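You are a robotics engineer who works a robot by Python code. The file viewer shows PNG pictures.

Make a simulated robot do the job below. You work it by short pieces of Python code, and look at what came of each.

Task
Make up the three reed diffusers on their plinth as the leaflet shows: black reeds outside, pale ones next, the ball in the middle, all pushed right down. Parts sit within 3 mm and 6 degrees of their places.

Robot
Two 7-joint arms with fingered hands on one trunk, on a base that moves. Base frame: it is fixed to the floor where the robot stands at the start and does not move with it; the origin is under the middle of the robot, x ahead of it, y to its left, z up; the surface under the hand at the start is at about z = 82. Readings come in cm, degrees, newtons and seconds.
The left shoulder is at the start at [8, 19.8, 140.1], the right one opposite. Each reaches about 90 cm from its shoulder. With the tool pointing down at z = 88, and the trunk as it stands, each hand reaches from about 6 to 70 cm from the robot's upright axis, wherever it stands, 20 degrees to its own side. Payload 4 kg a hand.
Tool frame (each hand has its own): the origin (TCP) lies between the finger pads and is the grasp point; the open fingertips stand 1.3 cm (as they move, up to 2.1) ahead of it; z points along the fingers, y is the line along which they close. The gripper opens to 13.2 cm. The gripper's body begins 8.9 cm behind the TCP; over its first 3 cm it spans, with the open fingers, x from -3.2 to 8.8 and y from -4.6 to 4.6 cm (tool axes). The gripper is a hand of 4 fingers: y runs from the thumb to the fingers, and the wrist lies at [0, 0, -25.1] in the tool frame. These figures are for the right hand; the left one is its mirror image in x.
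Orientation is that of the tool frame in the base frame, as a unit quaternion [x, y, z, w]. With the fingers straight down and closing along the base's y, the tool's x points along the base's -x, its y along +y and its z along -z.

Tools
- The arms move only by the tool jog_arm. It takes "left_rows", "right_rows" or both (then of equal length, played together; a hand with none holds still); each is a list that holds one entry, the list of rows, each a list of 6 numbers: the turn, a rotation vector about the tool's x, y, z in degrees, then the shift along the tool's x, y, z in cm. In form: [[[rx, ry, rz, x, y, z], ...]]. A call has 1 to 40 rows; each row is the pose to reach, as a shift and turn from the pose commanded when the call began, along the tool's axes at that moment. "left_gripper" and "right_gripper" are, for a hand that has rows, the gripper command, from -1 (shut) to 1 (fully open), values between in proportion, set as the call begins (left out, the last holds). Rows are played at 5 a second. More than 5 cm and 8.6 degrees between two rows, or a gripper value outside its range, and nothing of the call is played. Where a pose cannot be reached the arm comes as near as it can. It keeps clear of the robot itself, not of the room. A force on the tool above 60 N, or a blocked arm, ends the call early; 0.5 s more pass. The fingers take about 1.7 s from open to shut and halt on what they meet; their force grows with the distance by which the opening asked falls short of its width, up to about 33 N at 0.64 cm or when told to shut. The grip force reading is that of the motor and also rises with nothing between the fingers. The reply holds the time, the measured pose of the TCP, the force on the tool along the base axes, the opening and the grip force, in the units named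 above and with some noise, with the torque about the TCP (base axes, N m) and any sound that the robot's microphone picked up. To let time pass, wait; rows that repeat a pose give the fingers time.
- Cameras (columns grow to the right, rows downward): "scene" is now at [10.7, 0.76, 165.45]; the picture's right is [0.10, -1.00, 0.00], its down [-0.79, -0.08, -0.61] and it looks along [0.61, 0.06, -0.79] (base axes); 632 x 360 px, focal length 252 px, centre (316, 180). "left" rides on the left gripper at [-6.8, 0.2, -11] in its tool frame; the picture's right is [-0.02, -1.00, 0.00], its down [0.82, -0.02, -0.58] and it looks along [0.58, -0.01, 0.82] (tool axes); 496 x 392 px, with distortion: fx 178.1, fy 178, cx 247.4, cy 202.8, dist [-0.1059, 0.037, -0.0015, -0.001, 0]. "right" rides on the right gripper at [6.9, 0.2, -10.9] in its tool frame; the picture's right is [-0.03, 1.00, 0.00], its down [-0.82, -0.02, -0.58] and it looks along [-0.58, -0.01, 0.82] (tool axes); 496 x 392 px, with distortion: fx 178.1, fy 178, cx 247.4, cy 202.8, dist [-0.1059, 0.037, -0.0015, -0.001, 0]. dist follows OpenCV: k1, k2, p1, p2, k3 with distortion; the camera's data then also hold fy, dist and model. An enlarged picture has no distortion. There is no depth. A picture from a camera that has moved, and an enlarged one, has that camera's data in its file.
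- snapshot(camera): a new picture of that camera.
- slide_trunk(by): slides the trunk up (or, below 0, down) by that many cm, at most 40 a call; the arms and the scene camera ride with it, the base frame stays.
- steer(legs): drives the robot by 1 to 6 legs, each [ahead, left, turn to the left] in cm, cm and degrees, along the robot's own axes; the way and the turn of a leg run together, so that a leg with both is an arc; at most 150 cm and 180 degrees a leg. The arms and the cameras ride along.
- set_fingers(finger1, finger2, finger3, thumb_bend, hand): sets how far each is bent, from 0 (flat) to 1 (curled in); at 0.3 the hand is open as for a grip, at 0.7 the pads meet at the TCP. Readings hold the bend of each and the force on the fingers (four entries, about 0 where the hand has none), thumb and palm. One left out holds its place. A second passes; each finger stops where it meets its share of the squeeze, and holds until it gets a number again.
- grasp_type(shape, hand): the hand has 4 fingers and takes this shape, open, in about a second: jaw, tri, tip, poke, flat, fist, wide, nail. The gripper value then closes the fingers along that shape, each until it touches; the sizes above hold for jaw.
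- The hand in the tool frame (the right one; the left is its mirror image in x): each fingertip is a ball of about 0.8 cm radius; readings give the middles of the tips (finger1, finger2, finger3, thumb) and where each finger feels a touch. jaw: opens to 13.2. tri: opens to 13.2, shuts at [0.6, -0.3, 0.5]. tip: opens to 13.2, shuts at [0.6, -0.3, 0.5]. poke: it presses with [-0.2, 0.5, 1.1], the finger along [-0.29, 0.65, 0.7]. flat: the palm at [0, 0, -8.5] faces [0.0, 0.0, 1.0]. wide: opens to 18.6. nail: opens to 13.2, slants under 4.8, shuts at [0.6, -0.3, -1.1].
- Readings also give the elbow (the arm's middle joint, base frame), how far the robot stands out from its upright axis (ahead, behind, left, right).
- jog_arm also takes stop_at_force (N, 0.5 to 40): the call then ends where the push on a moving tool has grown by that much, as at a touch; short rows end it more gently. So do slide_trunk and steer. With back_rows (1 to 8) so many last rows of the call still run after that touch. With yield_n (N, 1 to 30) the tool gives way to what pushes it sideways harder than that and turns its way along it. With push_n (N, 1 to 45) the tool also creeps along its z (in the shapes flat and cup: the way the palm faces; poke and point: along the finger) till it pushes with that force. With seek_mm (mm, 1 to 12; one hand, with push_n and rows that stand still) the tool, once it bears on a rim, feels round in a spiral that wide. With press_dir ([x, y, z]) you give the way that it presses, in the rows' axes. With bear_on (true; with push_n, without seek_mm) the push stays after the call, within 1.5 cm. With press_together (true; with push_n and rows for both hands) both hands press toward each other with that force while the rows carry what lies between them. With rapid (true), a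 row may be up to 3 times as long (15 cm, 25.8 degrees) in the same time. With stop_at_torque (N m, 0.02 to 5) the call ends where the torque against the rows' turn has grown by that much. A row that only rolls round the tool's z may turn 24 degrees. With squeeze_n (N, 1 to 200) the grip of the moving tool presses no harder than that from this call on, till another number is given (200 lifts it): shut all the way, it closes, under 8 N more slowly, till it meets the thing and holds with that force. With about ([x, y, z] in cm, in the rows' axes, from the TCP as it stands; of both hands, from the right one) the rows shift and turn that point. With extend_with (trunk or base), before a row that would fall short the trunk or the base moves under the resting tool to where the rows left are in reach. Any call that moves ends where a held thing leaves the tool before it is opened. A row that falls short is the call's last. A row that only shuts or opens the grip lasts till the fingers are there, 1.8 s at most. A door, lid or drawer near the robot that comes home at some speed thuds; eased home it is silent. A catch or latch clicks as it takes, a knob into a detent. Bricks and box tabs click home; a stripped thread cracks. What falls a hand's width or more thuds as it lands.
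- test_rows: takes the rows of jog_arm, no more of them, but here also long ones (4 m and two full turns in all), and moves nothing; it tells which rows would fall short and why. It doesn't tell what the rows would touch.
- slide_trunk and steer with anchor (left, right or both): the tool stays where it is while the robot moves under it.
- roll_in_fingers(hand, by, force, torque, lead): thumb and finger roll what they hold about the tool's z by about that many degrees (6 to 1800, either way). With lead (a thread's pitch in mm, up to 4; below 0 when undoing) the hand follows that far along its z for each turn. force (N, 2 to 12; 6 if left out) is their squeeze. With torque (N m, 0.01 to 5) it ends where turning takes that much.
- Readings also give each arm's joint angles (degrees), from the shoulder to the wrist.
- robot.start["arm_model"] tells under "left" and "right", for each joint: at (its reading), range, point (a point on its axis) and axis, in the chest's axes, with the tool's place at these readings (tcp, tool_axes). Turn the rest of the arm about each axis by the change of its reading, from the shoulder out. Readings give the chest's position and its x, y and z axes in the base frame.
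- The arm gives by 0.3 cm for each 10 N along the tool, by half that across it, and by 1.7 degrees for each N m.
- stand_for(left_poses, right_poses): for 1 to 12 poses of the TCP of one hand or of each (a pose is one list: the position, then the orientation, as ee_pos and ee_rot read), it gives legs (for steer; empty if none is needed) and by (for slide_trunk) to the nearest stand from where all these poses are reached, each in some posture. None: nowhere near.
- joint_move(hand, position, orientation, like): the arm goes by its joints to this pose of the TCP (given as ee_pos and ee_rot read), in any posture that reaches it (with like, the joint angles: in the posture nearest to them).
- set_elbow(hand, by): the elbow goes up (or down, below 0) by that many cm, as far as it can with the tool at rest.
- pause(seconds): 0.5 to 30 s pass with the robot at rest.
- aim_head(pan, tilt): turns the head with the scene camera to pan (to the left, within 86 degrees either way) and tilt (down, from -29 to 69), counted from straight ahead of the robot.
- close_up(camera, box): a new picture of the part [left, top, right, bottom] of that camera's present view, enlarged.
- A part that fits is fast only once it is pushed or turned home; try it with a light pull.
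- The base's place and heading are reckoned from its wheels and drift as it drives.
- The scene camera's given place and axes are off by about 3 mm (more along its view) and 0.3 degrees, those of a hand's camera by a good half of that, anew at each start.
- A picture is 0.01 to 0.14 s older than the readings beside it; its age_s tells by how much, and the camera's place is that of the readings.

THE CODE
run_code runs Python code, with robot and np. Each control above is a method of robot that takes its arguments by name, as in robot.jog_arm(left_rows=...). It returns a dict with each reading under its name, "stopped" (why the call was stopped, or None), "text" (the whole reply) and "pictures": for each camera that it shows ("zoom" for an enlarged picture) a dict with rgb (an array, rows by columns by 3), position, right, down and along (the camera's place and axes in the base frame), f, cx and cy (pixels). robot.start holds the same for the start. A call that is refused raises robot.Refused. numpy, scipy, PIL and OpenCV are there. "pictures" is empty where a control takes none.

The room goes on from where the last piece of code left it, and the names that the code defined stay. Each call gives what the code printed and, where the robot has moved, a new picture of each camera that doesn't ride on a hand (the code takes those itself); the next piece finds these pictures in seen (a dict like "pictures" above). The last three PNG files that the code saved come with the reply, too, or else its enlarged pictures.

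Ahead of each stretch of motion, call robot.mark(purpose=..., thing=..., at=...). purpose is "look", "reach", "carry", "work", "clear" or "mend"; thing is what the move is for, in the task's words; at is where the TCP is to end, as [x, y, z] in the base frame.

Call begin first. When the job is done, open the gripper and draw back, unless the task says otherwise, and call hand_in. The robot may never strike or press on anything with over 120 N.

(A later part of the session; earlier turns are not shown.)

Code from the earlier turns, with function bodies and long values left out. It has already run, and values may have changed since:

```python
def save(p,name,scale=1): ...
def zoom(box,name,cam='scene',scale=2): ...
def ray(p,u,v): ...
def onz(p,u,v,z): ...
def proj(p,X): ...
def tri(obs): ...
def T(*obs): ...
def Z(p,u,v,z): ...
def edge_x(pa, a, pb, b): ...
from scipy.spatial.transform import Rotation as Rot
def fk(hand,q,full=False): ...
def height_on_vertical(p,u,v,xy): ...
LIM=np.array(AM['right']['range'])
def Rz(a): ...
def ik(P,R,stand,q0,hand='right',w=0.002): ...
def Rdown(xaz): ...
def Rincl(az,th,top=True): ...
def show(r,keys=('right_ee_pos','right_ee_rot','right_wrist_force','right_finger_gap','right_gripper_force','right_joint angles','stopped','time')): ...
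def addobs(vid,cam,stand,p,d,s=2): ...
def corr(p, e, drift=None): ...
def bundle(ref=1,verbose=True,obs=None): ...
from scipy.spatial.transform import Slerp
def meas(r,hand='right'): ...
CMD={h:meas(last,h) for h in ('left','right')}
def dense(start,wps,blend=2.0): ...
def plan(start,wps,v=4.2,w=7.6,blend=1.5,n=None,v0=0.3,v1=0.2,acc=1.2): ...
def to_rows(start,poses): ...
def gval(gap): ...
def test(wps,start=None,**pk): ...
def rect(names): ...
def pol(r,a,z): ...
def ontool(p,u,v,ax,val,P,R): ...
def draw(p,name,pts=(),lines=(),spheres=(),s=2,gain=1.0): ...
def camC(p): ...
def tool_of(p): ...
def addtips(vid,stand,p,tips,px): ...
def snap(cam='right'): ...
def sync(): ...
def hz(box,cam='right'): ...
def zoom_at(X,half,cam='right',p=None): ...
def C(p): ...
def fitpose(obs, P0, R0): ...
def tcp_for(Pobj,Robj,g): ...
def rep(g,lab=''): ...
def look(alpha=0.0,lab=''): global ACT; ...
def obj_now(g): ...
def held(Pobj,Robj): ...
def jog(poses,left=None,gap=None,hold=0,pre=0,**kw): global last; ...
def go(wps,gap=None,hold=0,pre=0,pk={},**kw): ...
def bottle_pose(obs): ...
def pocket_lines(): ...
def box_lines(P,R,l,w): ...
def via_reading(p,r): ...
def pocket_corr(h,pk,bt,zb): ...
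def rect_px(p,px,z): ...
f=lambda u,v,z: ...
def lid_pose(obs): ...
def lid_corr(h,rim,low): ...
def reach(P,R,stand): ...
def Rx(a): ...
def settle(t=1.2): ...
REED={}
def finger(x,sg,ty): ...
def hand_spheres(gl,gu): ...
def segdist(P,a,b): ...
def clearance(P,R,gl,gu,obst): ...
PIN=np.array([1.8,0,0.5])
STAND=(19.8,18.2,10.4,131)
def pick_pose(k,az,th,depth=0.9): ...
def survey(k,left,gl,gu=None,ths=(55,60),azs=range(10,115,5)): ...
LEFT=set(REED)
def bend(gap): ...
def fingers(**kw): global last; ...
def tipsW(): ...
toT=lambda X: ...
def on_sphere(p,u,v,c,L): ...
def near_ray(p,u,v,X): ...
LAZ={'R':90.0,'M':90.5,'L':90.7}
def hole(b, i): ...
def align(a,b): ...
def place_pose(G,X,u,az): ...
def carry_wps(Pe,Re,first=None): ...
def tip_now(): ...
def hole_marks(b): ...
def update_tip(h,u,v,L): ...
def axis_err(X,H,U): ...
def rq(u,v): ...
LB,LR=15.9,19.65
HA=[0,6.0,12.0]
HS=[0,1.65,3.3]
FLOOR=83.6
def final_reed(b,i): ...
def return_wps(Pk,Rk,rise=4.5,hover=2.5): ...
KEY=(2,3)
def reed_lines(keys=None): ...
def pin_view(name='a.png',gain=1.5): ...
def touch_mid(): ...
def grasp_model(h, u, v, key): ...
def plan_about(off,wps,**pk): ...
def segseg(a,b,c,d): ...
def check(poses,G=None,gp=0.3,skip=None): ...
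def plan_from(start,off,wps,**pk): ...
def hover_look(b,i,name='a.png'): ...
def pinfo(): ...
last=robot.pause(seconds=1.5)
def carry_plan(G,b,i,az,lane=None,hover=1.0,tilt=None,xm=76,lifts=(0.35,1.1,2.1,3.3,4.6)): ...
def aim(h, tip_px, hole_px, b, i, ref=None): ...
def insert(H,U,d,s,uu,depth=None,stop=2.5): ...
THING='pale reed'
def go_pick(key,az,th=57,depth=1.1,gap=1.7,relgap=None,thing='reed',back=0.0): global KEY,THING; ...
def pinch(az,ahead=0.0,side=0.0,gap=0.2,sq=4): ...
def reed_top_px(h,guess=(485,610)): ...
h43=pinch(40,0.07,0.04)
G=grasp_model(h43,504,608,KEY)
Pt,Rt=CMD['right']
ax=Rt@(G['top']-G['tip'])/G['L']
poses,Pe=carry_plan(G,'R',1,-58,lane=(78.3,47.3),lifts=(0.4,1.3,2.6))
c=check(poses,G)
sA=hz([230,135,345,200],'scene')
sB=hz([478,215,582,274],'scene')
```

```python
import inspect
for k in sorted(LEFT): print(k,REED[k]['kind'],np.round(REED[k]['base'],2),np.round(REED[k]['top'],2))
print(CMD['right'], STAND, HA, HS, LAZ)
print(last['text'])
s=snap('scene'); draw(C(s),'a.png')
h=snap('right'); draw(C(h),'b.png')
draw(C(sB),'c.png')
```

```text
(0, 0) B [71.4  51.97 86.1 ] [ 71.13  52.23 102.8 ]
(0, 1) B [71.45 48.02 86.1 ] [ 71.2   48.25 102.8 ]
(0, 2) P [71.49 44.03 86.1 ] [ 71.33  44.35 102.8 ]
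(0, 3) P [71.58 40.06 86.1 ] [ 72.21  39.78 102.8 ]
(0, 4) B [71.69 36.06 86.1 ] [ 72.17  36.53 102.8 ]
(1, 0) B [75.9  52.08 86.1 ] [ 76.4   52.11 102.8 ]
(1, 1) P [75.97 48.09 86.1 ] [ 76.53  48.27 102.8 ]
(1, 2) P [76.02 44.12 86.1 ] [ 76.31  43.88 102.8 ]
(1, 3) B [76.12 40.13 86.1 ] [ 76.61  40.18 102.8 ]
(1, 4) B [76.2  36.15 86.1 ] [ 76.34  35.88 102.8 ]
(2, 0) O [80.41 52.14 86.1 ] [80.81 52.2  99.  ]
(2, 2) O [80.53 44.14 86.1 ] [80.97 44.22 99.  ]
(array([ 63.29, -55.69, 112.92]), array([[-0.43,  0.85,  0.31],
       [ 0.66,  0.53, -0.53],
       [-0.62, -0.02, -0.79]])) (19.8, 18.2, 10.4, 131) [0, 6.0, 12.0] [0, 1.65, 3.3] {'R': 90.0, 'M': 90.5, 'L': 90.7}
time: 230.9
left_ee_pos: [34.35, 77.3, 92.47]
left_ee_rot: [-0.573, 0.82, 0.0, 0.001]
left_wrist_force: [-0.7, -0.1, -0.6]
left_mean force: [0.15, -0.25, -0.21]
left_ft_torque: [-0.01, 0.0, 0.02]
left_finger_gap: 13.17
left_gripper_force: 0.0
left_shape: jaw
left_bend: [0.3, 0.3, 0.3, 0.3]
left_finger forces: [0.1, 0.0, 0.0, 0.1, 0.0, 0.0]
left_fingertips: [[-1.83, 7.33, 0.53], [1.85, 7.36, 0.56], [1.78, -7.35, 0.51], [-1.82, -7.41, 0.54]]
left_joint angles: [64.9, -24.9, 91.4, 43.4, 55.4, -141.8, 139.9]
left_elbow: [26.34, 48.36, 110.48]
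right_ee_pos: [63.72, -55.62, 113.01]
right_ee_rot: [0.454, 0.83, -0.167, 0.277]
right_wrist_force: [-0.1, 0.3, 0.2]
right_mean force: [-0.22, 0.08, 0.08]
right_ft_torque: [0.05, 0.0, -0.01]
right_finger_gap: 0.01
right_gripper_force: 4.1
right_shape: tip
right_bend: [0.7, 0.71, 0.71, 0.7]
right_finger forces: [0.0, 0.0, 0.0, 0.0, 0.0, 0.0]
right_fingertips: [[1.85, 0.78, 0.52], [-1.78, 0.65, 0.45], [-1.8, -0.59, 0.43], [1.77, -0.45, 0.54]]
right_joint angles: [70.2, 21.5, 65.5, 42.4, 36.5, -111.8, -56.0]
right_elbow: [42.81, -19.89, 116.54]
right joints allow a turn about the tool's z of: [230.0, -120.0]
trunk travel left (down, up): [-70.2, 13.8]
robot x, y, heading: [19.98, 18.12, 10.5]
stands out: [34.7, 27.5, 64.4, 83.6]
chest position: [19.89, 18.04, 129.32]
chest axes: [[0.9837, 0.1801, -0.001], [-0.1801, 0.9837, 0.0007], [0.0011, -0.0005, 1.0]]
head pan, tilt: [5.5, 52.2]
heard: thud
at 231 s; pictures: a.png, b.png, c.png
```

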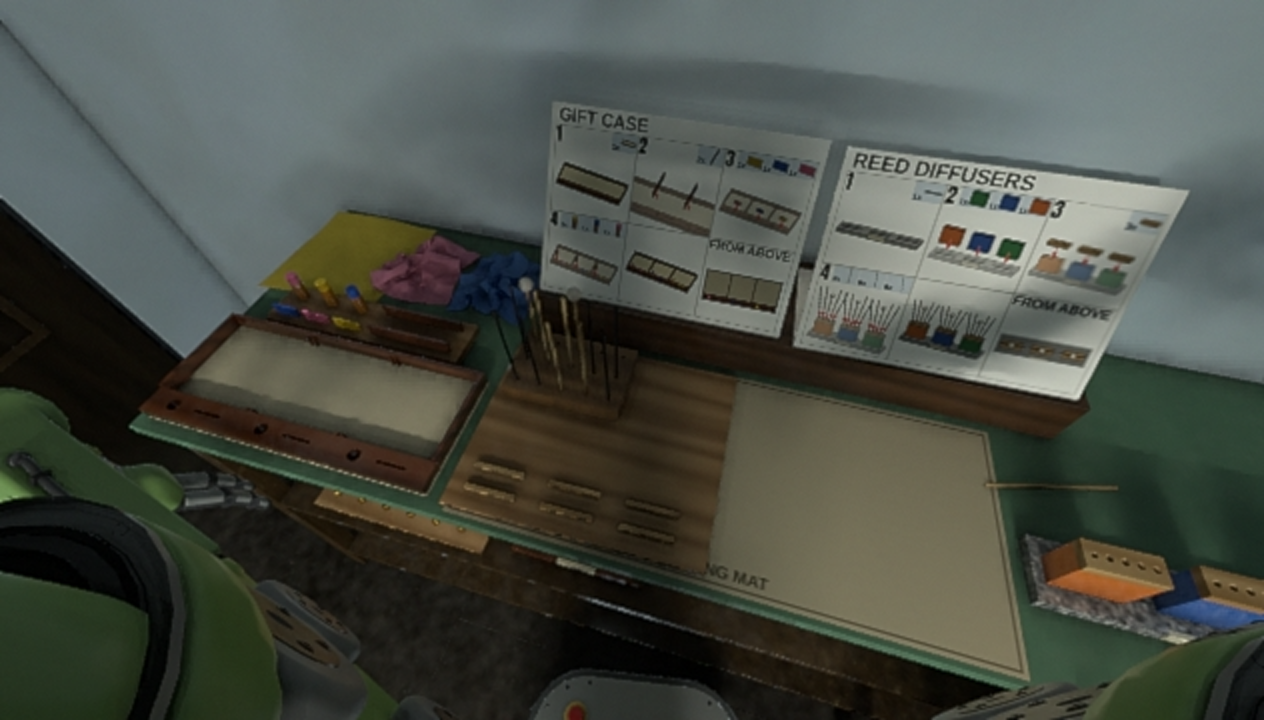

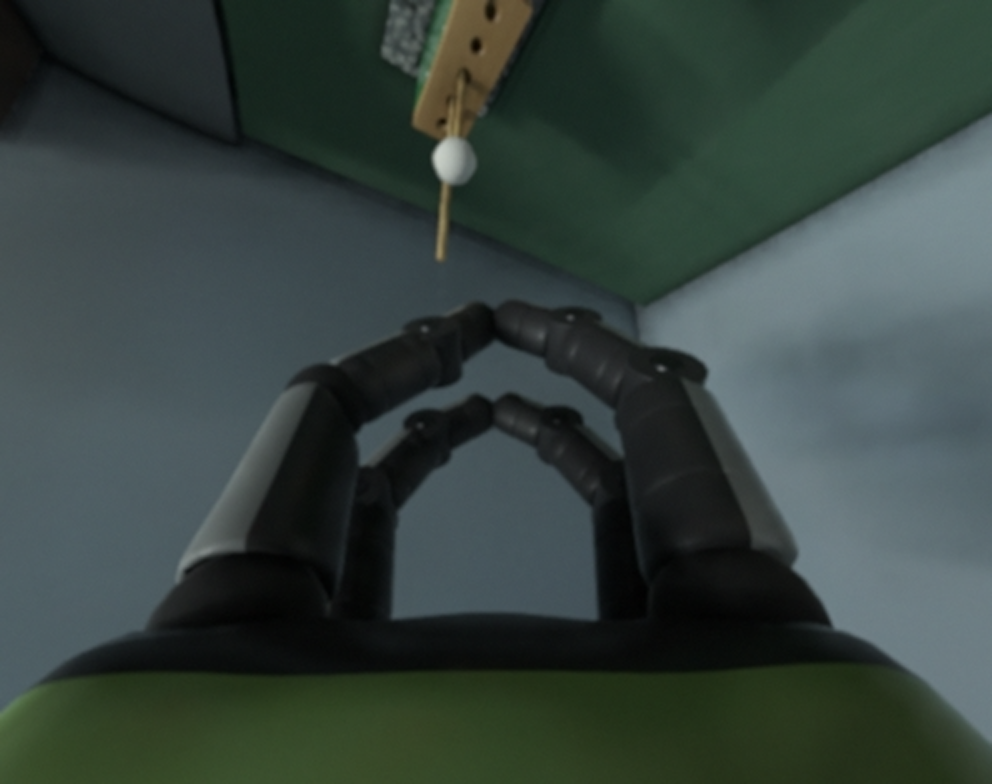

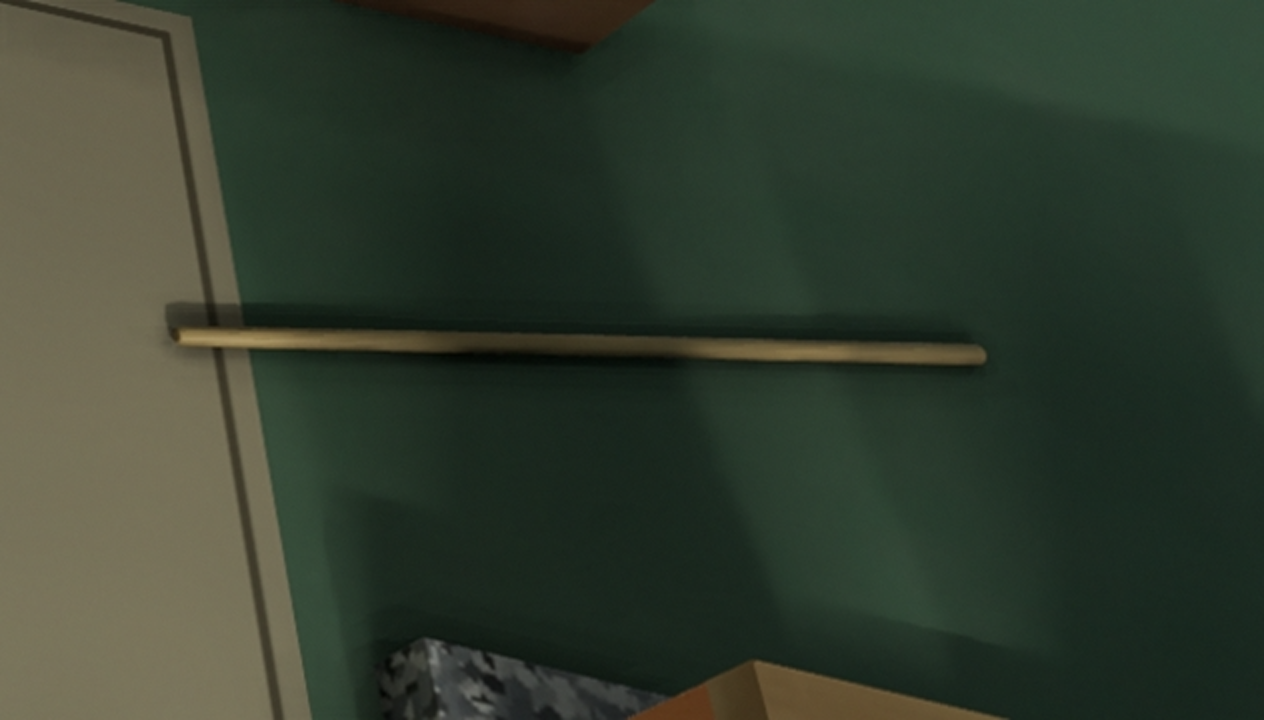

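```python
for z in (82.5,82.7,82.9):
    a=Z(C(sB),175,336,z); b=Z(C(sB),984,355,z); print(z,a,b,np.linalg.norm(a-b),np.degrees(np.arctan2(*(a-b)[1::-1])))
print(LIM)
```

```text
82.5 [ 74.75 -23.    82.5 ] [ 79.77 -42.51  82.5 ] 20.142374190291736 104.4181674799255
82.7 [ 74.63 -22.88  82.7 ] [ 79.63 -42.34  82.7 ] 20.086758714165047 104.41816747992551
82.9 [ 74.5  -22.76  82.9 ] [ 79.49 -42.16  82.9 ] 20.03114323803835 104.41816747992547
[[-107.  107.]
 [ -66.  124.]
 [ -26.   95.]
 [   2.  147.]
 [-164.  164.]
 [-164.  164.]
 [-172.  172.]]
at 231 s; pictures: none, as the robot has not moved
```

```python
def nominalG(kind,th=57,depth=1.1):
    R=Rincl(0,th,False); u=R.T@np.array([0,0,1.]); L=LB if kind=='O' else LR
    top=PIN+(0 if kind=='O' else depth)*u; return dict(top=top,tip=top-L*u,L=L)
def psurvey(b,i,placed,th=57,gl=None,gu=None,azs=range(-95,-15,5),up=0.0):
    Gn=nominalG('O' if i==0 else 'R',th); H,U=hole(b,i); full=(H[2]-FLOOR)/U[2]
    ob={k:final_reed(*k) for k in placed}; gl=gl or (3.0 if i==0 else 1.3); gu=gu or gl; out=[]
    for az in azs:
        cs=[]
        for d in np.arange(full-up,0,-0.7):
            P,R=place_pose(Gn,H-U*d,U,az); cs.append(clearance(P,R,gl,gu,ob)[0])
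        P,R=place_pose(Gn,H-U*(full-up),U,az); P1,R1=place_pose(Gn,H+U*1,U,az)
        out.append('%d:%.1f/%.0f'%(az,min(cs),max(reach(P,R,STAND),reach(P1,R1,STAND))))
    print(b,i,'th',th,' '.join(out))
allR=[('R',j) for j in (-2,-1,0,1,2)]; allM=[('M',j) for j in (-2,-1,0,1,2)]
psurvey('L',0,[('L',-1)]); psurvey('L',0,[('L',1)]); psurvey('M',0,[('M',-1)]); psurvey('M',0,[('M',1)])
psurvey('L',0,[('L',-1)],gu=5.5)
q0=np.array(last['right_joint angles'])
a=Z(C(sB),175,336,82.85); b_=Z(C(sB),984,355,82.65); e=(a-b_)/np.linalg.norm(a-b_); Pg=b_+e*13.0; print(Pg)
q1,er=ik(Pg,Rdown(104.4),STAND,q0); print(q1,er,reach(Pg,Rdown(104.4),STAND))
for bb,ii in (('L',-1),('M',-1),('L',1),('R',1)):
  H,U=hole(bb,ii)
  for az in (0,-15,-30):
    R0=Rincl(az,0,True); R=align(R0[:,0],U)@R0
    for s in (14,4.7):
        q,er=ik(H+U*s,R,STAND,q1); print(bb,ii,az,s,np.round(q),round(er,2),round(reach(H+U*s,R,STAND),1))
```

```text
L 0 th 57 -95:1.0/40 -90:1.2/39 -85:1.1/38 -80:0.8/37 -75:0.6/36 -70:0.4/36 -65:0.2/35 -60:0.0/35 -55:-0.1/34 -50:-0.1/34 -45:-0.1/34 -40:-0.1/34 -35:-0.0/34 -30:0.1/35 -25:0.0/35 -20:-0.2/36
L 0 th 57 -95:2.1/40 -90:2.3/39 -85:2.2/38 -80:2.0/37 -75:1.9/36 -70:1.7/36 -65:1.5/35 -60:1.3/35 -55:1.1/34 -50:0.9/34 -45:0.7/34 -40:0.5/34 -35:0.2/34 -30:-0.0/35 -25:-0.3/35 -20:-0.5/36
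M 0 th 57 -95:1.0/48 -90:1.2/47 -85:1.0/46 -80:0.8/46 -75:0.6/45 -70:0.4/45 -65:0.2/44 -60:0.0/44 -55:-0.1/44 -50:-0.1/44 -45:-0.1/44 -40:-0.0/45 -35:-0.0/45 -30:0.1/46 -25:0.0/46 -20:-0.2/47
M 0 th 57 -95:2.1/48 -90:2.3/47 -85:2.2/46 -80:2.0/46 -75:1.9/45 -70:1.7/45 -65:1.5/44 -60:1.3/44 -55:1.1/44 -50:0.9/44 -45:0.7/44 -40:0.4/45 -35:0.2/45 -30:-0.1/46 -25:-0.3/46 -20:-0.5/47
L 0 th 57 -95:2.1/40 -90:2.3/39 -85:2.2/38 -80:2.0/37 -75:1.8/36 -70:1.6/36 -65:1.4/35 -60:1.2/35 -55:1.0/34 -50:0.9/34 -45:0.8/34 -40:0.6/34 -35:0.4/34 -30:0.2/35 -25:0.0/35 -20:-0.2/36
[ 76.37 -29.81  82.78]
[  43.88   24.93   42.48   20.37   33.72 -106.42  -14.1 ] 0.0011321568279882518 59.042763065911664
L -1 0 14 [ 90. -29.  70.  56. 117. -95.  41.] 0.0 44.1
L -1 0 4.7 [ 90. -26.  62.  46. 120. -95.  26.] 0.0 49.3
L -1 -15 14 [ 86. -39.  62.  78. 102. -73.  40.] 0.0 38.8
L -1 -15 4.7 [ 86. -36.  54.  68. 110. -71.  22.] 0.0 44.6
L -1 -30 14 [ 77. -45.  56.  93.  80. -47.  43.] 0.0 34.7
L -1 -30 4.7 [ 76. -41.  46.  85.  97. -42.  19.] 0.0 41.1
M -1 0 14 [ 92.   7.  60.  19. 120. -99.  33.] 0.0 55.3
M -1 0 4.7 [ 92.  14.  45.  14. 123. -99.  19.] 0.0 59.3
M -1 -15 14 [ 90. -11.  64.  43. 107. -77.  34.] 0.0 49.5
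M -1 -15 4.7 [ 90.  -7.  53.  36. 113. -76.  19.] 0.0 53.9
M -1 -30 14 [ 85. -23.  62.  61.  89. -54.  38.] 0.0 44.6
M -1 -30 4.7 [ 84. -19.  51.  56. 102. -51.  18.] 0.0 49.5
L 1 0 14 [ 88. -39.  63.  76. 116. -93.  32.] 0.0 39.3
L 1 0 4.7 [ 88. -33.  58.  59. 119. -93.  16.] 0.0 46.4
L 1 -15 14 [ 83. -46.  52.  94. 104. -68.  24.] 0.0 35.4
L 1 -15 4.7 [ 83. -40.  48.  78. 114. -68.   6.] 0.0 43.2
L 1 -30 14 [ 70. -49.  42. 107.  88. -35.  18.] 0.0 33.0
L 1 -30 4.7 [ 72. -42.  34.  92. 113. -37. -10.] 0.0 41.3
R 1 0 14 [  94.   35.   34.   11.  122. -100.   15.] 0.0 61.4
R 1 0 4.7 [ 94.  59. -12.  19. 122. -97.  -1.] 1.2 66.6
R 1 -15 14 [ 92.  10.  50.  29. 114. -78.  15.] 0.0 56.1
R 1 -15 4.7 [ 92.  25.  28.  19. 122. -81.  -3.] 0.0 61.7
R 1 -30 14 [ 87.  -4.  51.  48. 104. -55.  13.] 0.0 51.6
R 1 -30 4.7 [ 88.   6.  36.  37. 119. -57.  -7.] 0.0 57.7
at 231 s; pictures: none, as the robot has not moved
```

```python
Rg=Rdown(104.4); Ph=Pg+np.array([0,0,5.0])
Pt,Rt=CMD['right']; sl=Slerp([0,1],Rot.from_matrix([Rt,Rg]))
wps=[(np.array([73,-40,107.]),sl(0.6).as_matrix()),(Pg+[0,0,12.],Rg),(Ph,Rg)]
poses=plan(CMD['right'],wps,blend=1.5)
c=check(poses,None,13.2)
robot.mark(purpose='mend',thing='pale reed that fell on the bench',at=Pg.tolist())
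r=robot.grasp_type(shape='nail',hand='right'); last=r; print(r['right_fingertips'],r['right_finger_gap'],r['right_bend'],r['stopped'])
if c[0]>1 and c[2]:
    r=jog(poses,gap=1.6,hold=1); settle(); look(0,'over lying'); print(last['right_fingertips'],last['right_bend'])
    h=snap(); draw(C(h),'a.png',gain=1.4,lines=[[a,b_]],spheres=[(t,0.8) for t in tipsW()])
    hz1=hz([170,110,330,236]); draw(C(hz1),'b.png',gain=1.8,lines=[[a,b_]])
```

```text
14 rows; hand (9,) reed (9,) every row is in reach
[[1.88, 6.79, 0.61], [-1.89, 7.01, 0.74], [-1.83, -6.97, 0.7], [1.69, -6.98, 0.65]] 12.25 [0.33, 0.32, 0.32, 0.33] None
t 234.9 rows 15 pos [ 76.57 -29.69  87.99] F [-0.1, 0.2, 0.2] gap 1.51 fing [0.0, 0.1, 0.0, 0.1, 0.0, 0.1] q [44, 22, 57, 16, 39, -117, -9] chest 129.29 
actual [ 76.64 -29.68  87.99] minus cmd [0.27 0.12 0.21] [0.12 0.22 0.41]
[[1.82, 1.6, -1.07], [-1.83, 1.68, -1.12], [-1.81, -1.62, -1.05], [1.79, -1.59, -1.12]] [0.71, 0.71, 0.71, 0.55]
at 235 s; pictures: scene, a.png, b.png
```

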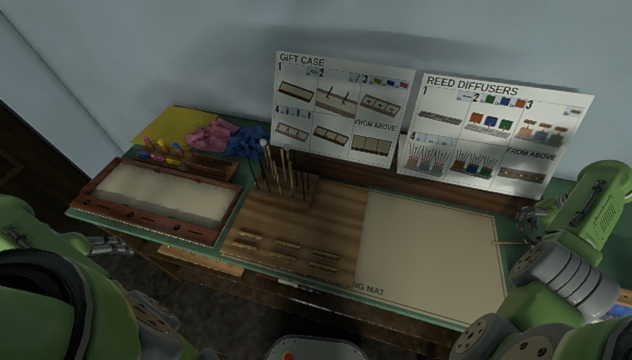

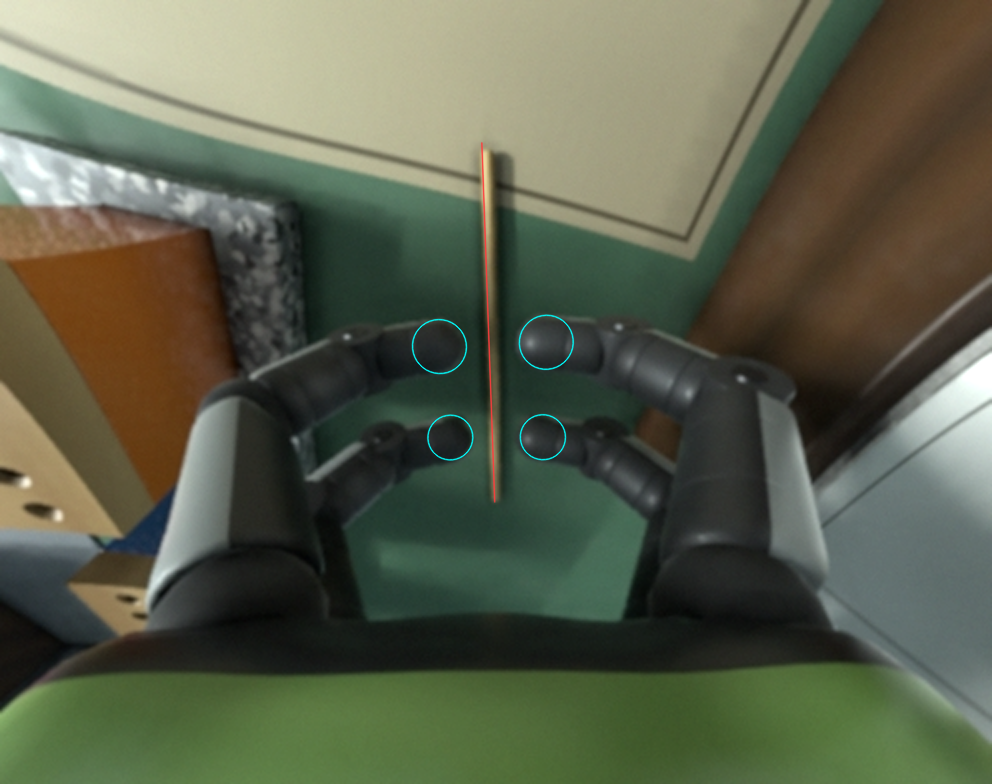

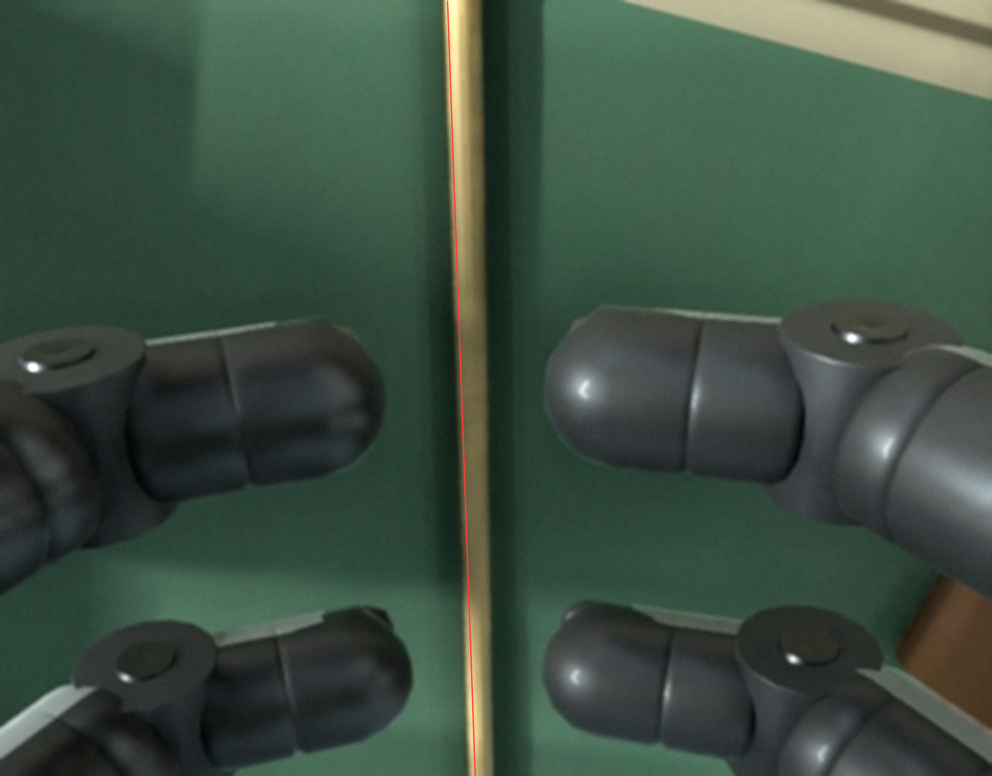

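```python
hA=hz([215,55,275,102.4]); draw(C(hA),'a.png',gain=1.4,pts=[a],s=1)
hB=hz([218,227,278,274.4]); draw(C(hB),'b.png',gain=1.8,pts=[b_],s=1)
hC=hz([215,195,281,247]); draw(C(hC),'c.png',gain=2.2)
print(T((C(h),487,150),(C(sB),175,336)),T((C(h),497,500),(C(sB),984,355)))
for z in (82.6,82.8): print(Z(C(h),487,150,z),Z(C(h),497,500,z))
```

```text
(array([ 74.76, -22.99,  82.51]), array([0.01, 0.01])) (array([ 79.91, -42.69,  82.22]), array([0.05, 0.05]))
[ 74.77 -22.98  82.6 ] [ 79.78 -42.18  82.6 ]
[ 74.77 -22.99  82.8 ] [ 79.72 -41.95  82.8 ]
at 235 s; pictures: a.png, b.png, c.png
```

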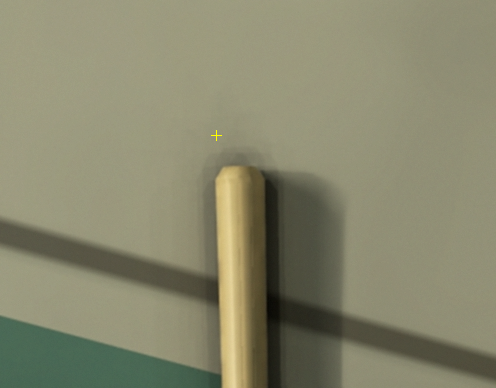

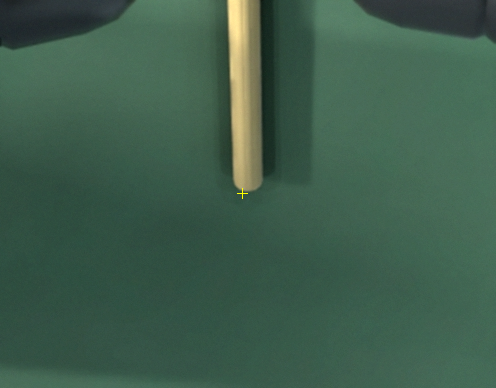

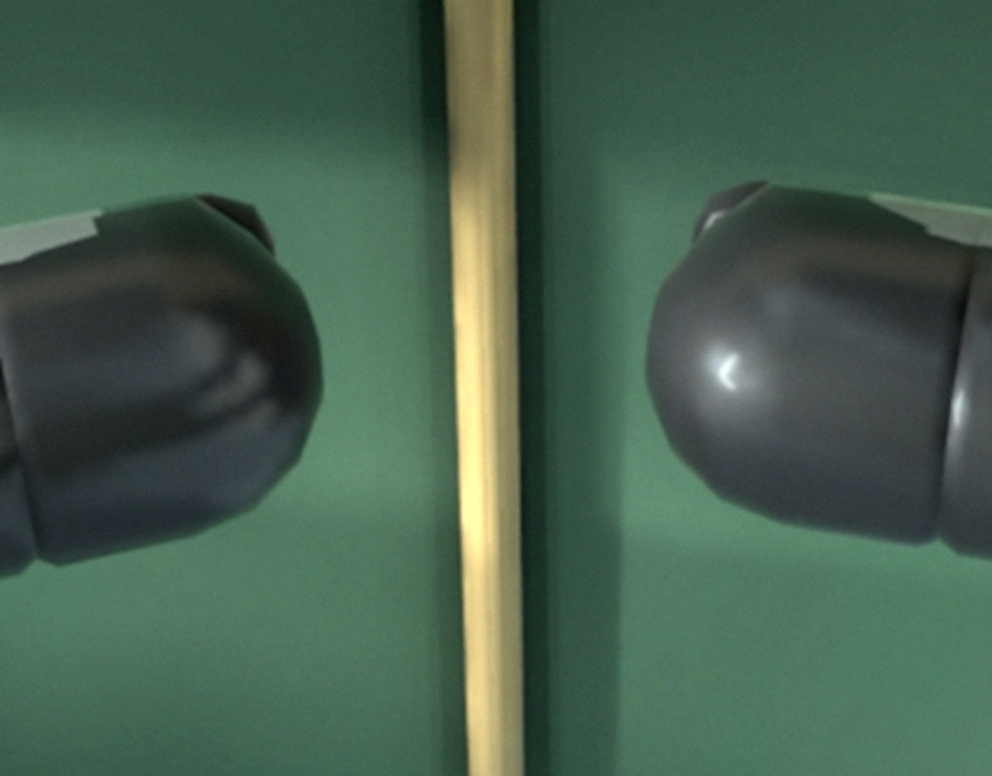

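```python
Pt,Rt=CMD['right']; dP=np.array([-0.12,-0.03,82.9-ACT[0][2]])
poses=plan(CMD['right'],[(Pt+dP,Rt)],v=1.6,acc=0.6)
r=jog(poses)
r=jog([CMD['right']]*4,push_n=3); pinfo(); print(r['right_fingertips'],r.get('right_mean force'))
hN=hz([190,130,310,225]); draw(C(hN),'a.png',gain=2.0)
```

```text
t 236.5 rows 6 pos [ 76.46 -29.74  82.92] F [-0.3, -0.9, 0.9] gap 1.52 fing [0.1, 0.0, 0.0, 0.1, 0.0, 0.0] q [44, 23, 49, 17, 35, -109, -14] chest 129.29 
t 237.6 rows 4 pos [ 76.47 -29.82  82.33] F [1.1, 0.1, -0.2] gap 1.52 fing [0.1, 0.0, 0.0, 0.0, 0.0, 0.1] q [44, 23, 48, 17, 34, -108, -14] chest 129.29 
tips [1.82, 1.6, -1.07] [1.79, -1.59, -1.12] ff [0.1, 0.0, 0.0, 0.0, 0.0, 0.1] grip 0.0 gap 1.52 []
[[1.82, 1.6, -1.07], [-1.83, 1.68, -1.12], [-1.81, -1.62, -1.05], [1.79, -1.59, -1.12]] [0.13, -0.11, 0.25]
at 238 s; pictures: scene, a.png
```

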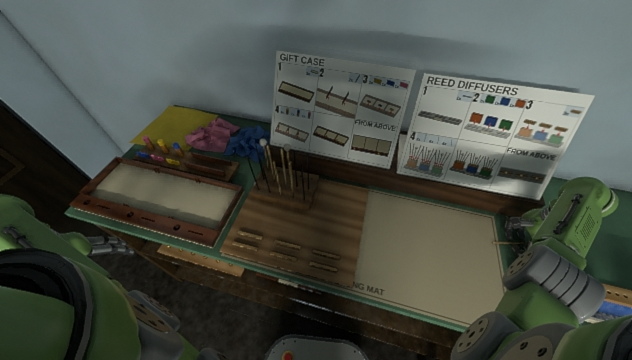

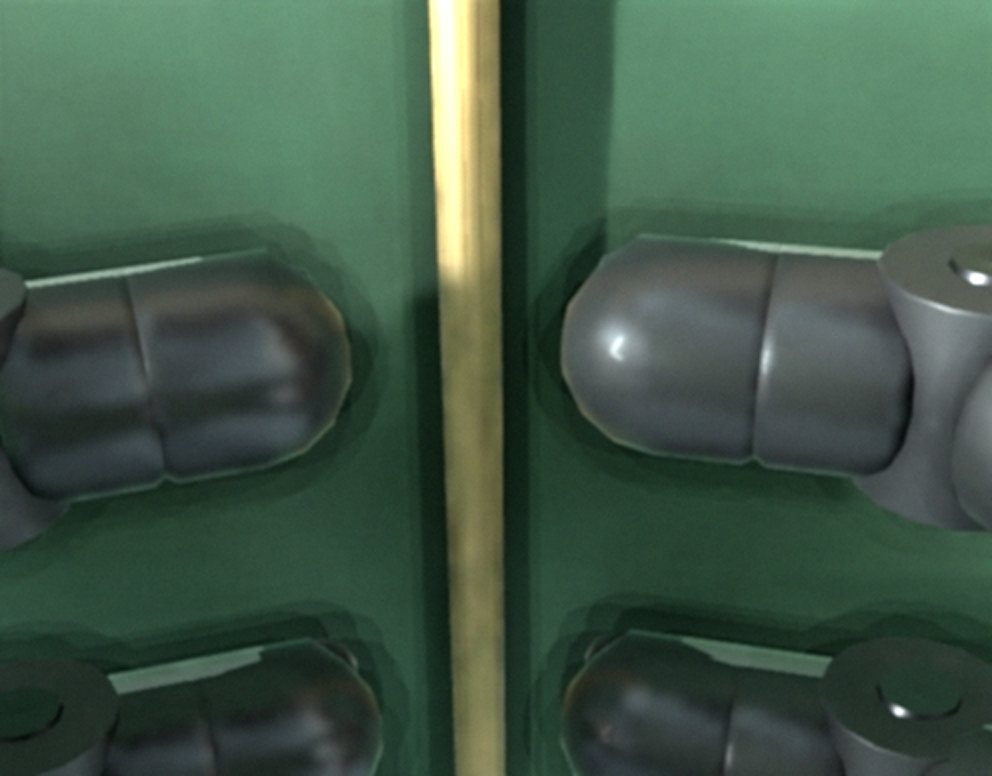

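```python
r=jog([CMD['right']]*5,push_n=3); pinfo(); print(r['right_fingertips'],r.get('right_mean force'),r['right_ft_torque'])
hN=hz([190,130,310,225]); draw(C(hN),'a.png',gain=2.0)
```

```text
t 238.9 rows 5 pos [ 76.49 -29.82  81.76] F [0.1, -1.4, -0.6] gap 1.52 fing [0.1, 0.0, 0.0, 0.1, 0.1, 0.0] q [44, 24, 47, 17, 34, -107, -14] chest 129.29 
tips [1.82, 1.6, -1.07] [1.79, -1.59, -1.12] ff [0.1, 0.0, 0.0, 0.1, 0.1, 0.0] grip 0.1 gap 1.52 []
[[1.82, 1.6, -1.07], [-1.83, 1.68, -1.12], [-1.81, -1.62, -1.05], [1.79, -1.59, -1.12]] [0.16, -0.37, 0.12] [-0.01, -0.03, 0.02]
at 239 s; pictures: scene, a.png
```

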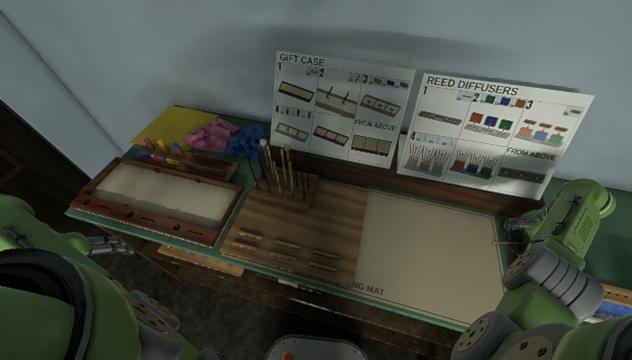

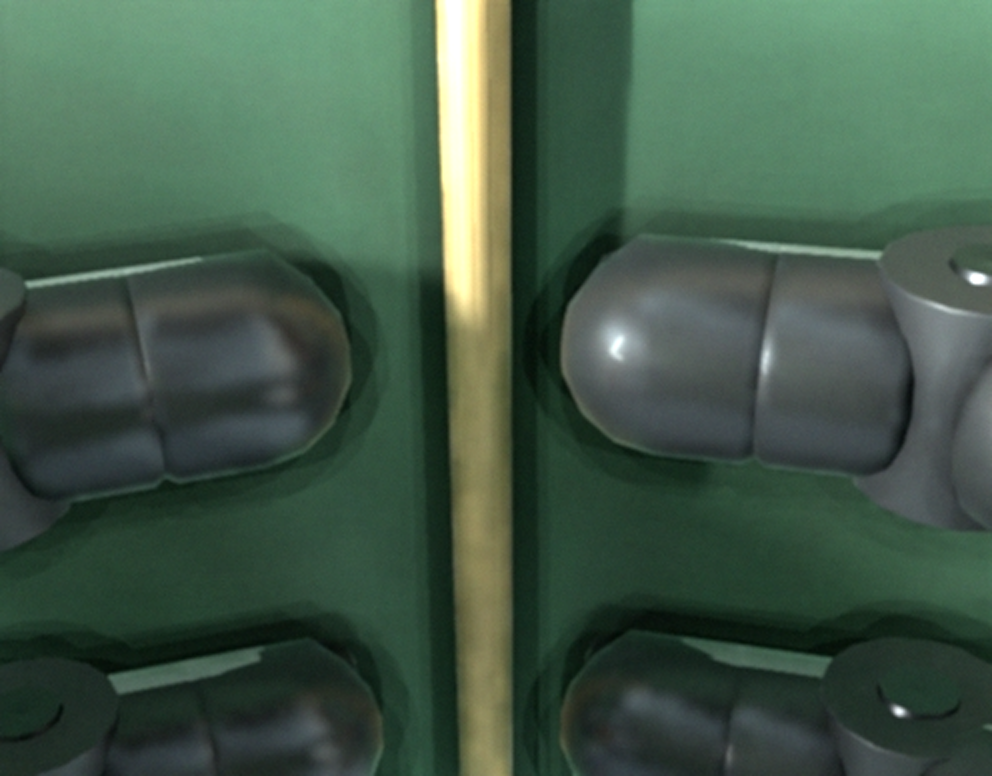

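```python
r=jog([CMD['right']]*7,push_n=3); pinfo(); print(r['right_fingertips'],r.get('right_mean force'),r['right_ft_torque'])
hN=hz([190,130,310,225]); draw(C(hN),'a.png',gain=2.0)
```

```text
t 240.5 rows 7 pos [ 76.29 -29.84  81.8 ] F [-0.1, 1.2, 2.0] gap 1.65 fing [0.3, 1.1, 0.4, 0.0, 0.8, 0.0] q [44, 24, 47, 17, 34, -106, -15] chest 129.29 
tips [1.82, 1.6, -1.07] [1.97, -1.6, -1.13] ff [0.3, 1.1, 0.4, 0.0, 0.8, 0.0] grip 0.1 gap 1.65 ['right_touch: [[1.82, 1.64, -0.26], [-1.74, 1.63, -0.28], [-1.84, -1.59, -0.23], [1.68, -1.32, -0.33]]']
[[1.82, 1.6, -1.07], [-1.83, 1.68, -1.12], [-1.81, -1.62, -1.05], [1.97, -1.6, -1.13]] [-0.08, 0.22, 2.41] [-0.02, -0.02, -0.01]
at 241 s; pictures: scene, a.png
```

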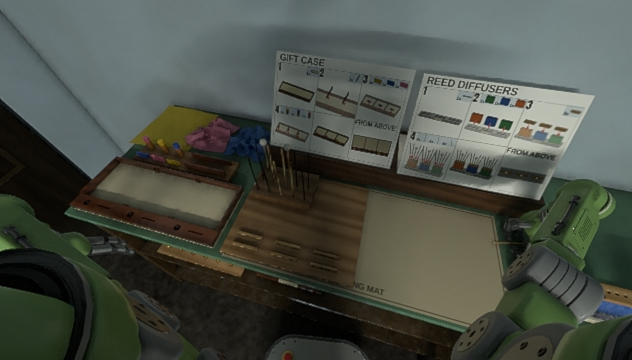

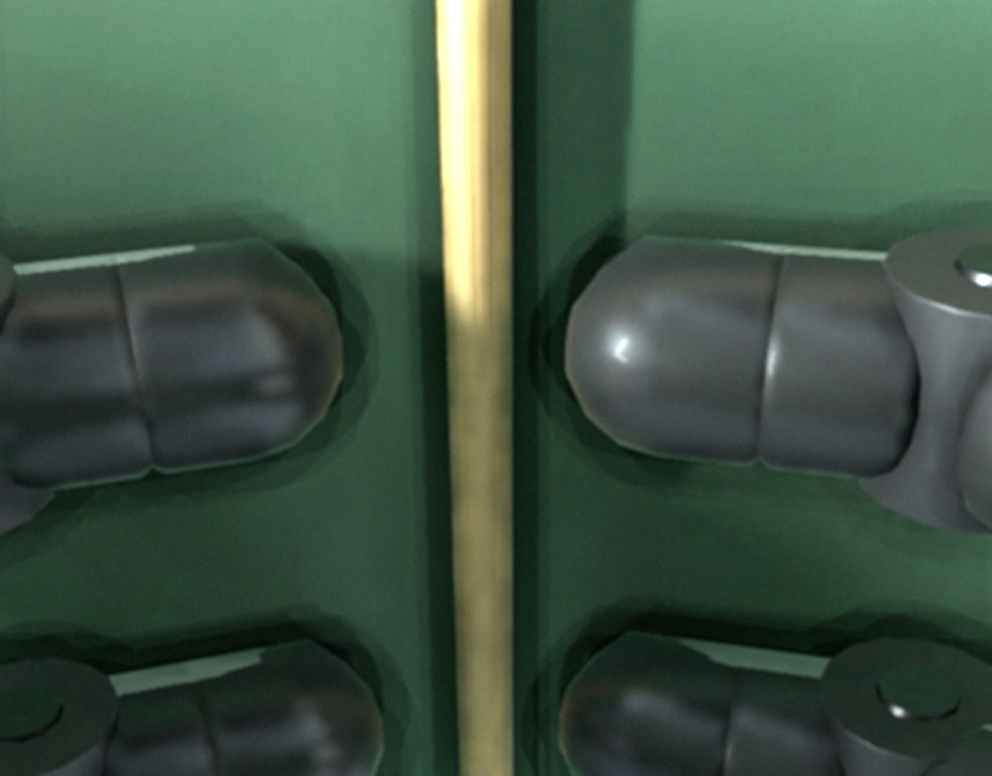

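```python
r=jog([CMD['right']],gap=0,push_n=3,squeeze_n=5); pinfo(); print(r['right_fingertips'],r.get('right_mean force'),r['right_ft_torque'])
hN=hz([190,130,310,225]); draw(C(hN),'a.png',gain=2.0)
```

```text
t 241.2 rows 1 pos [ 76.3  -29.79  81.78] F [0.2, 0.3, 2.5] gap 0.52 fing [0.8, 0.8, 0.5, 0.0, 0.6, 0.1] q [44, 24, 47, 17, 34, -106, -15] chest 129.29 
tips [1.75, 0.9, -1.12] [1.86, -1.06, -1.08] ff [0.8, 0.8, 0.5, 0.0, 0.6, 0.1] grip 0.0 gap 0.52 ['right_touch: [[1.79, 0.89, -0.3], [-1.78, 0.85, -0.29], [-1.8, -0.92, -0.28], [1.74, -0.93, -0.28]]']
[[1.75, 0.9, -1.12], [-1.82, 0.82, -1.07], [-1.76, -0.99, -1.04], [1.86, -1.06, -1.08]] None [-0.01, 0.01, 0.01]
at 241 s; pictures: scene, a.png
```

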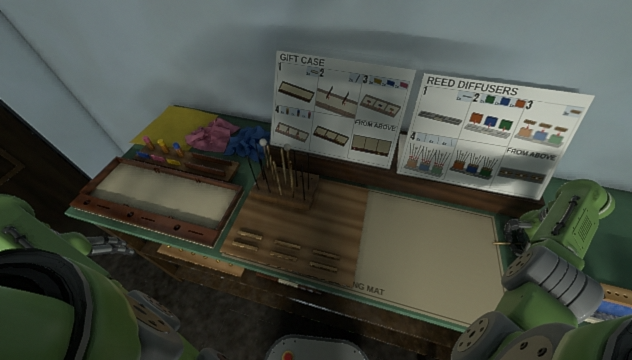

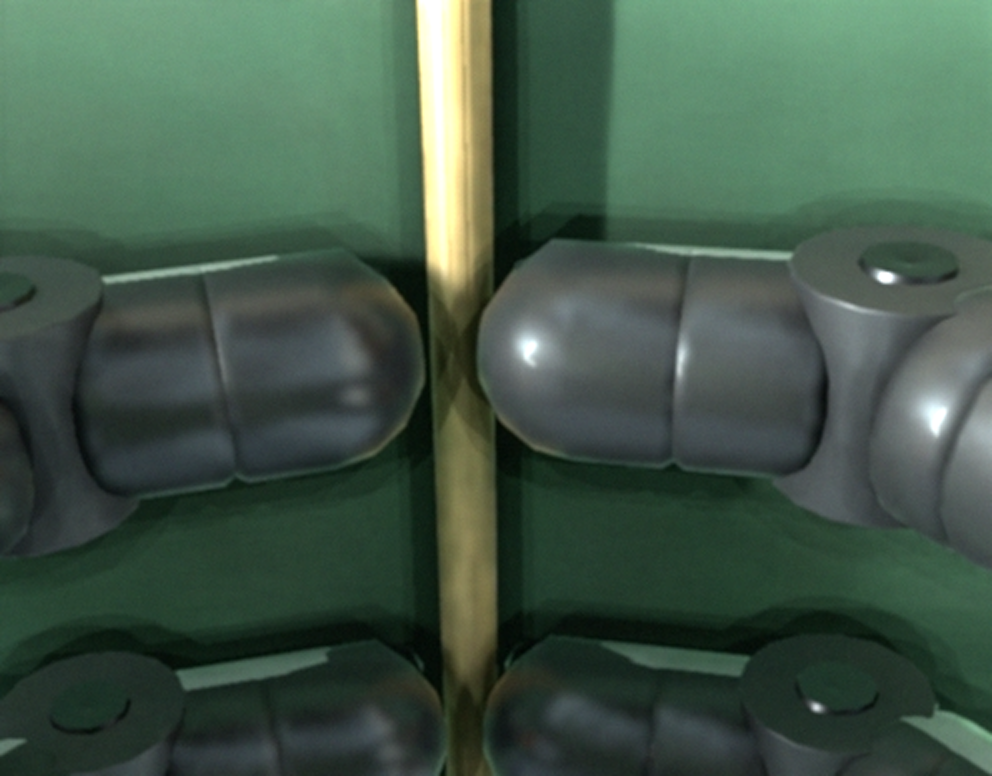

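```python
r=jog([CMD['right']]*4,push_n=3); pinfo(); print(r['right_fingertips'],r.get('right_mean force'),r['right_ft_torque'])
hN=hz([190,130,310,225]); draw(C(hN),'a.png',gain=2.0)
```

```text
t 242.3 rows 4 pos [ 76.3 -29.8  81.8] F [-0.8, 1.1, 1.9] gap 0.1 fing [3.7, 4.5, 4.5, 0.1, 3.3, 0.1] q [44, 24, 47, 17, 34, -106, -15] chest 129.29 
tips [1.79, 0.74, -1.1] [1.86, -0.81, -1.18] ff [3.7, 4.5, 4.5, 0.1, 3.3, 0.1] grip 5.0 gap 0.1 ['right_touch: [[1.89, 0.16, -0.66], [-1.87, 0.1, -0.56], [-1.91, -0.38, -0.73], [1.68, -0.36, -0.69]]']
[[1.79, 0.74, -1.1], [-1.79, 0.77, -1.08], [-1.8, -0.85, -1.08], [1.86, -0.81, -1.18]] [-0.23, 0.33, 2.91] [-0.02, -0.03, -0.05]
at 242 s; pictures: scene, a.png
```

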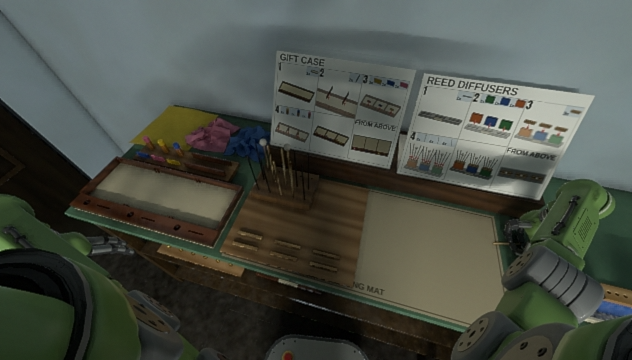

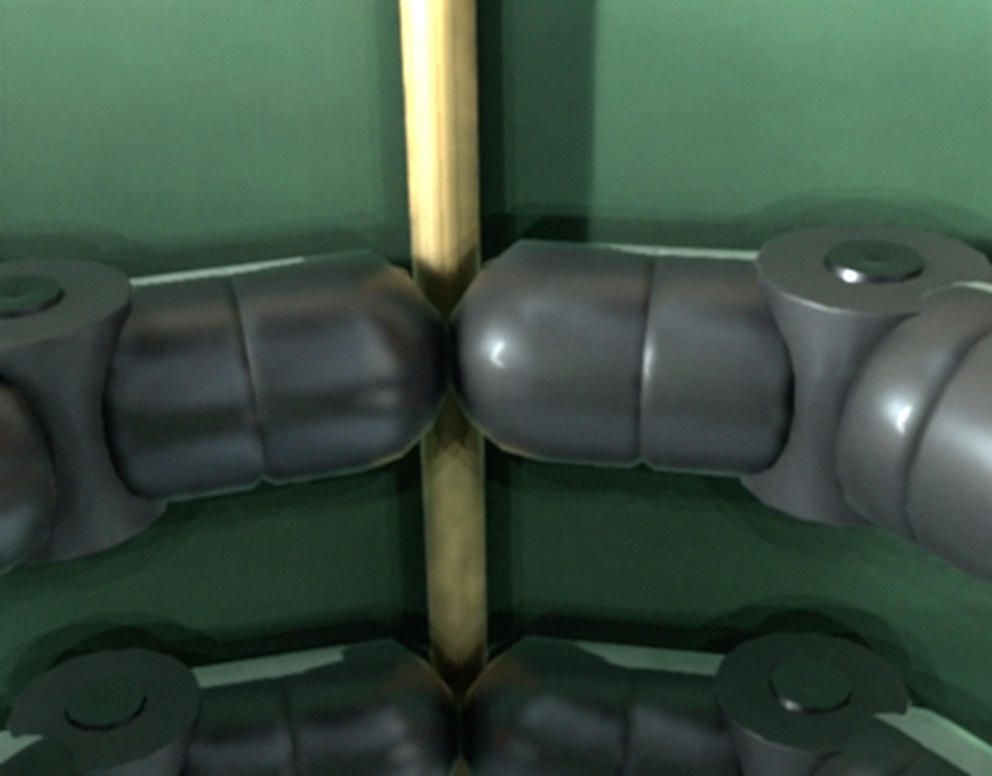

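```python
Pt,Rt=CMD['right']
poses=[(Pt+np.array([0,0,z]),Rt) for z in (0.5,1.3,2.1,2.9)]
r=jog(poses); settle(); look(0,'lifted'); pinfo(); print(r['right_fingertips'])
hN=hz([190,130,310,225]); draw(C(hN),'a.png',gain=2.0)
h=snap(); draw(C(h),'b.png',gain=1.4)
```

```text
t 244.1 rows 4 pos [ 76.42 -29.88  84.4 ] F [-0.4, 0.7, -0.5] gap 0.07 fing [3.3, 4.1, 3.8, 0.0, 3.5, 0.0] q [44, 23, 52, 16, 36, -111, -12] chest 129.29 
actual [ 76.46 -29.95  84.44] minus cmd [ 0.15 -0.23 -0.27] [0.12 0.02 0.07]
tips [1.79, 0.74, -1.1] [1.86, -0.81, -1.18] ff [3.3, 4.1, 3.8, 0.0, 3.5, 0.0] grip 4.6 gap 0.07 ['right_touch: [[1.72, 0.1, -0.45], [-1.82, 0.11, -0.56], [-1.81, -0.35, -0.65], [1.66, -0.29, -0.68]]']
[[1.79, 0.74, -1.1], [-1.79, 0.77, -1.08], [-1.8, -0.85, -1.08], [1.86, -0.81, -1.18]]
at 244 s; pictures: scene, a.png, b.png
```

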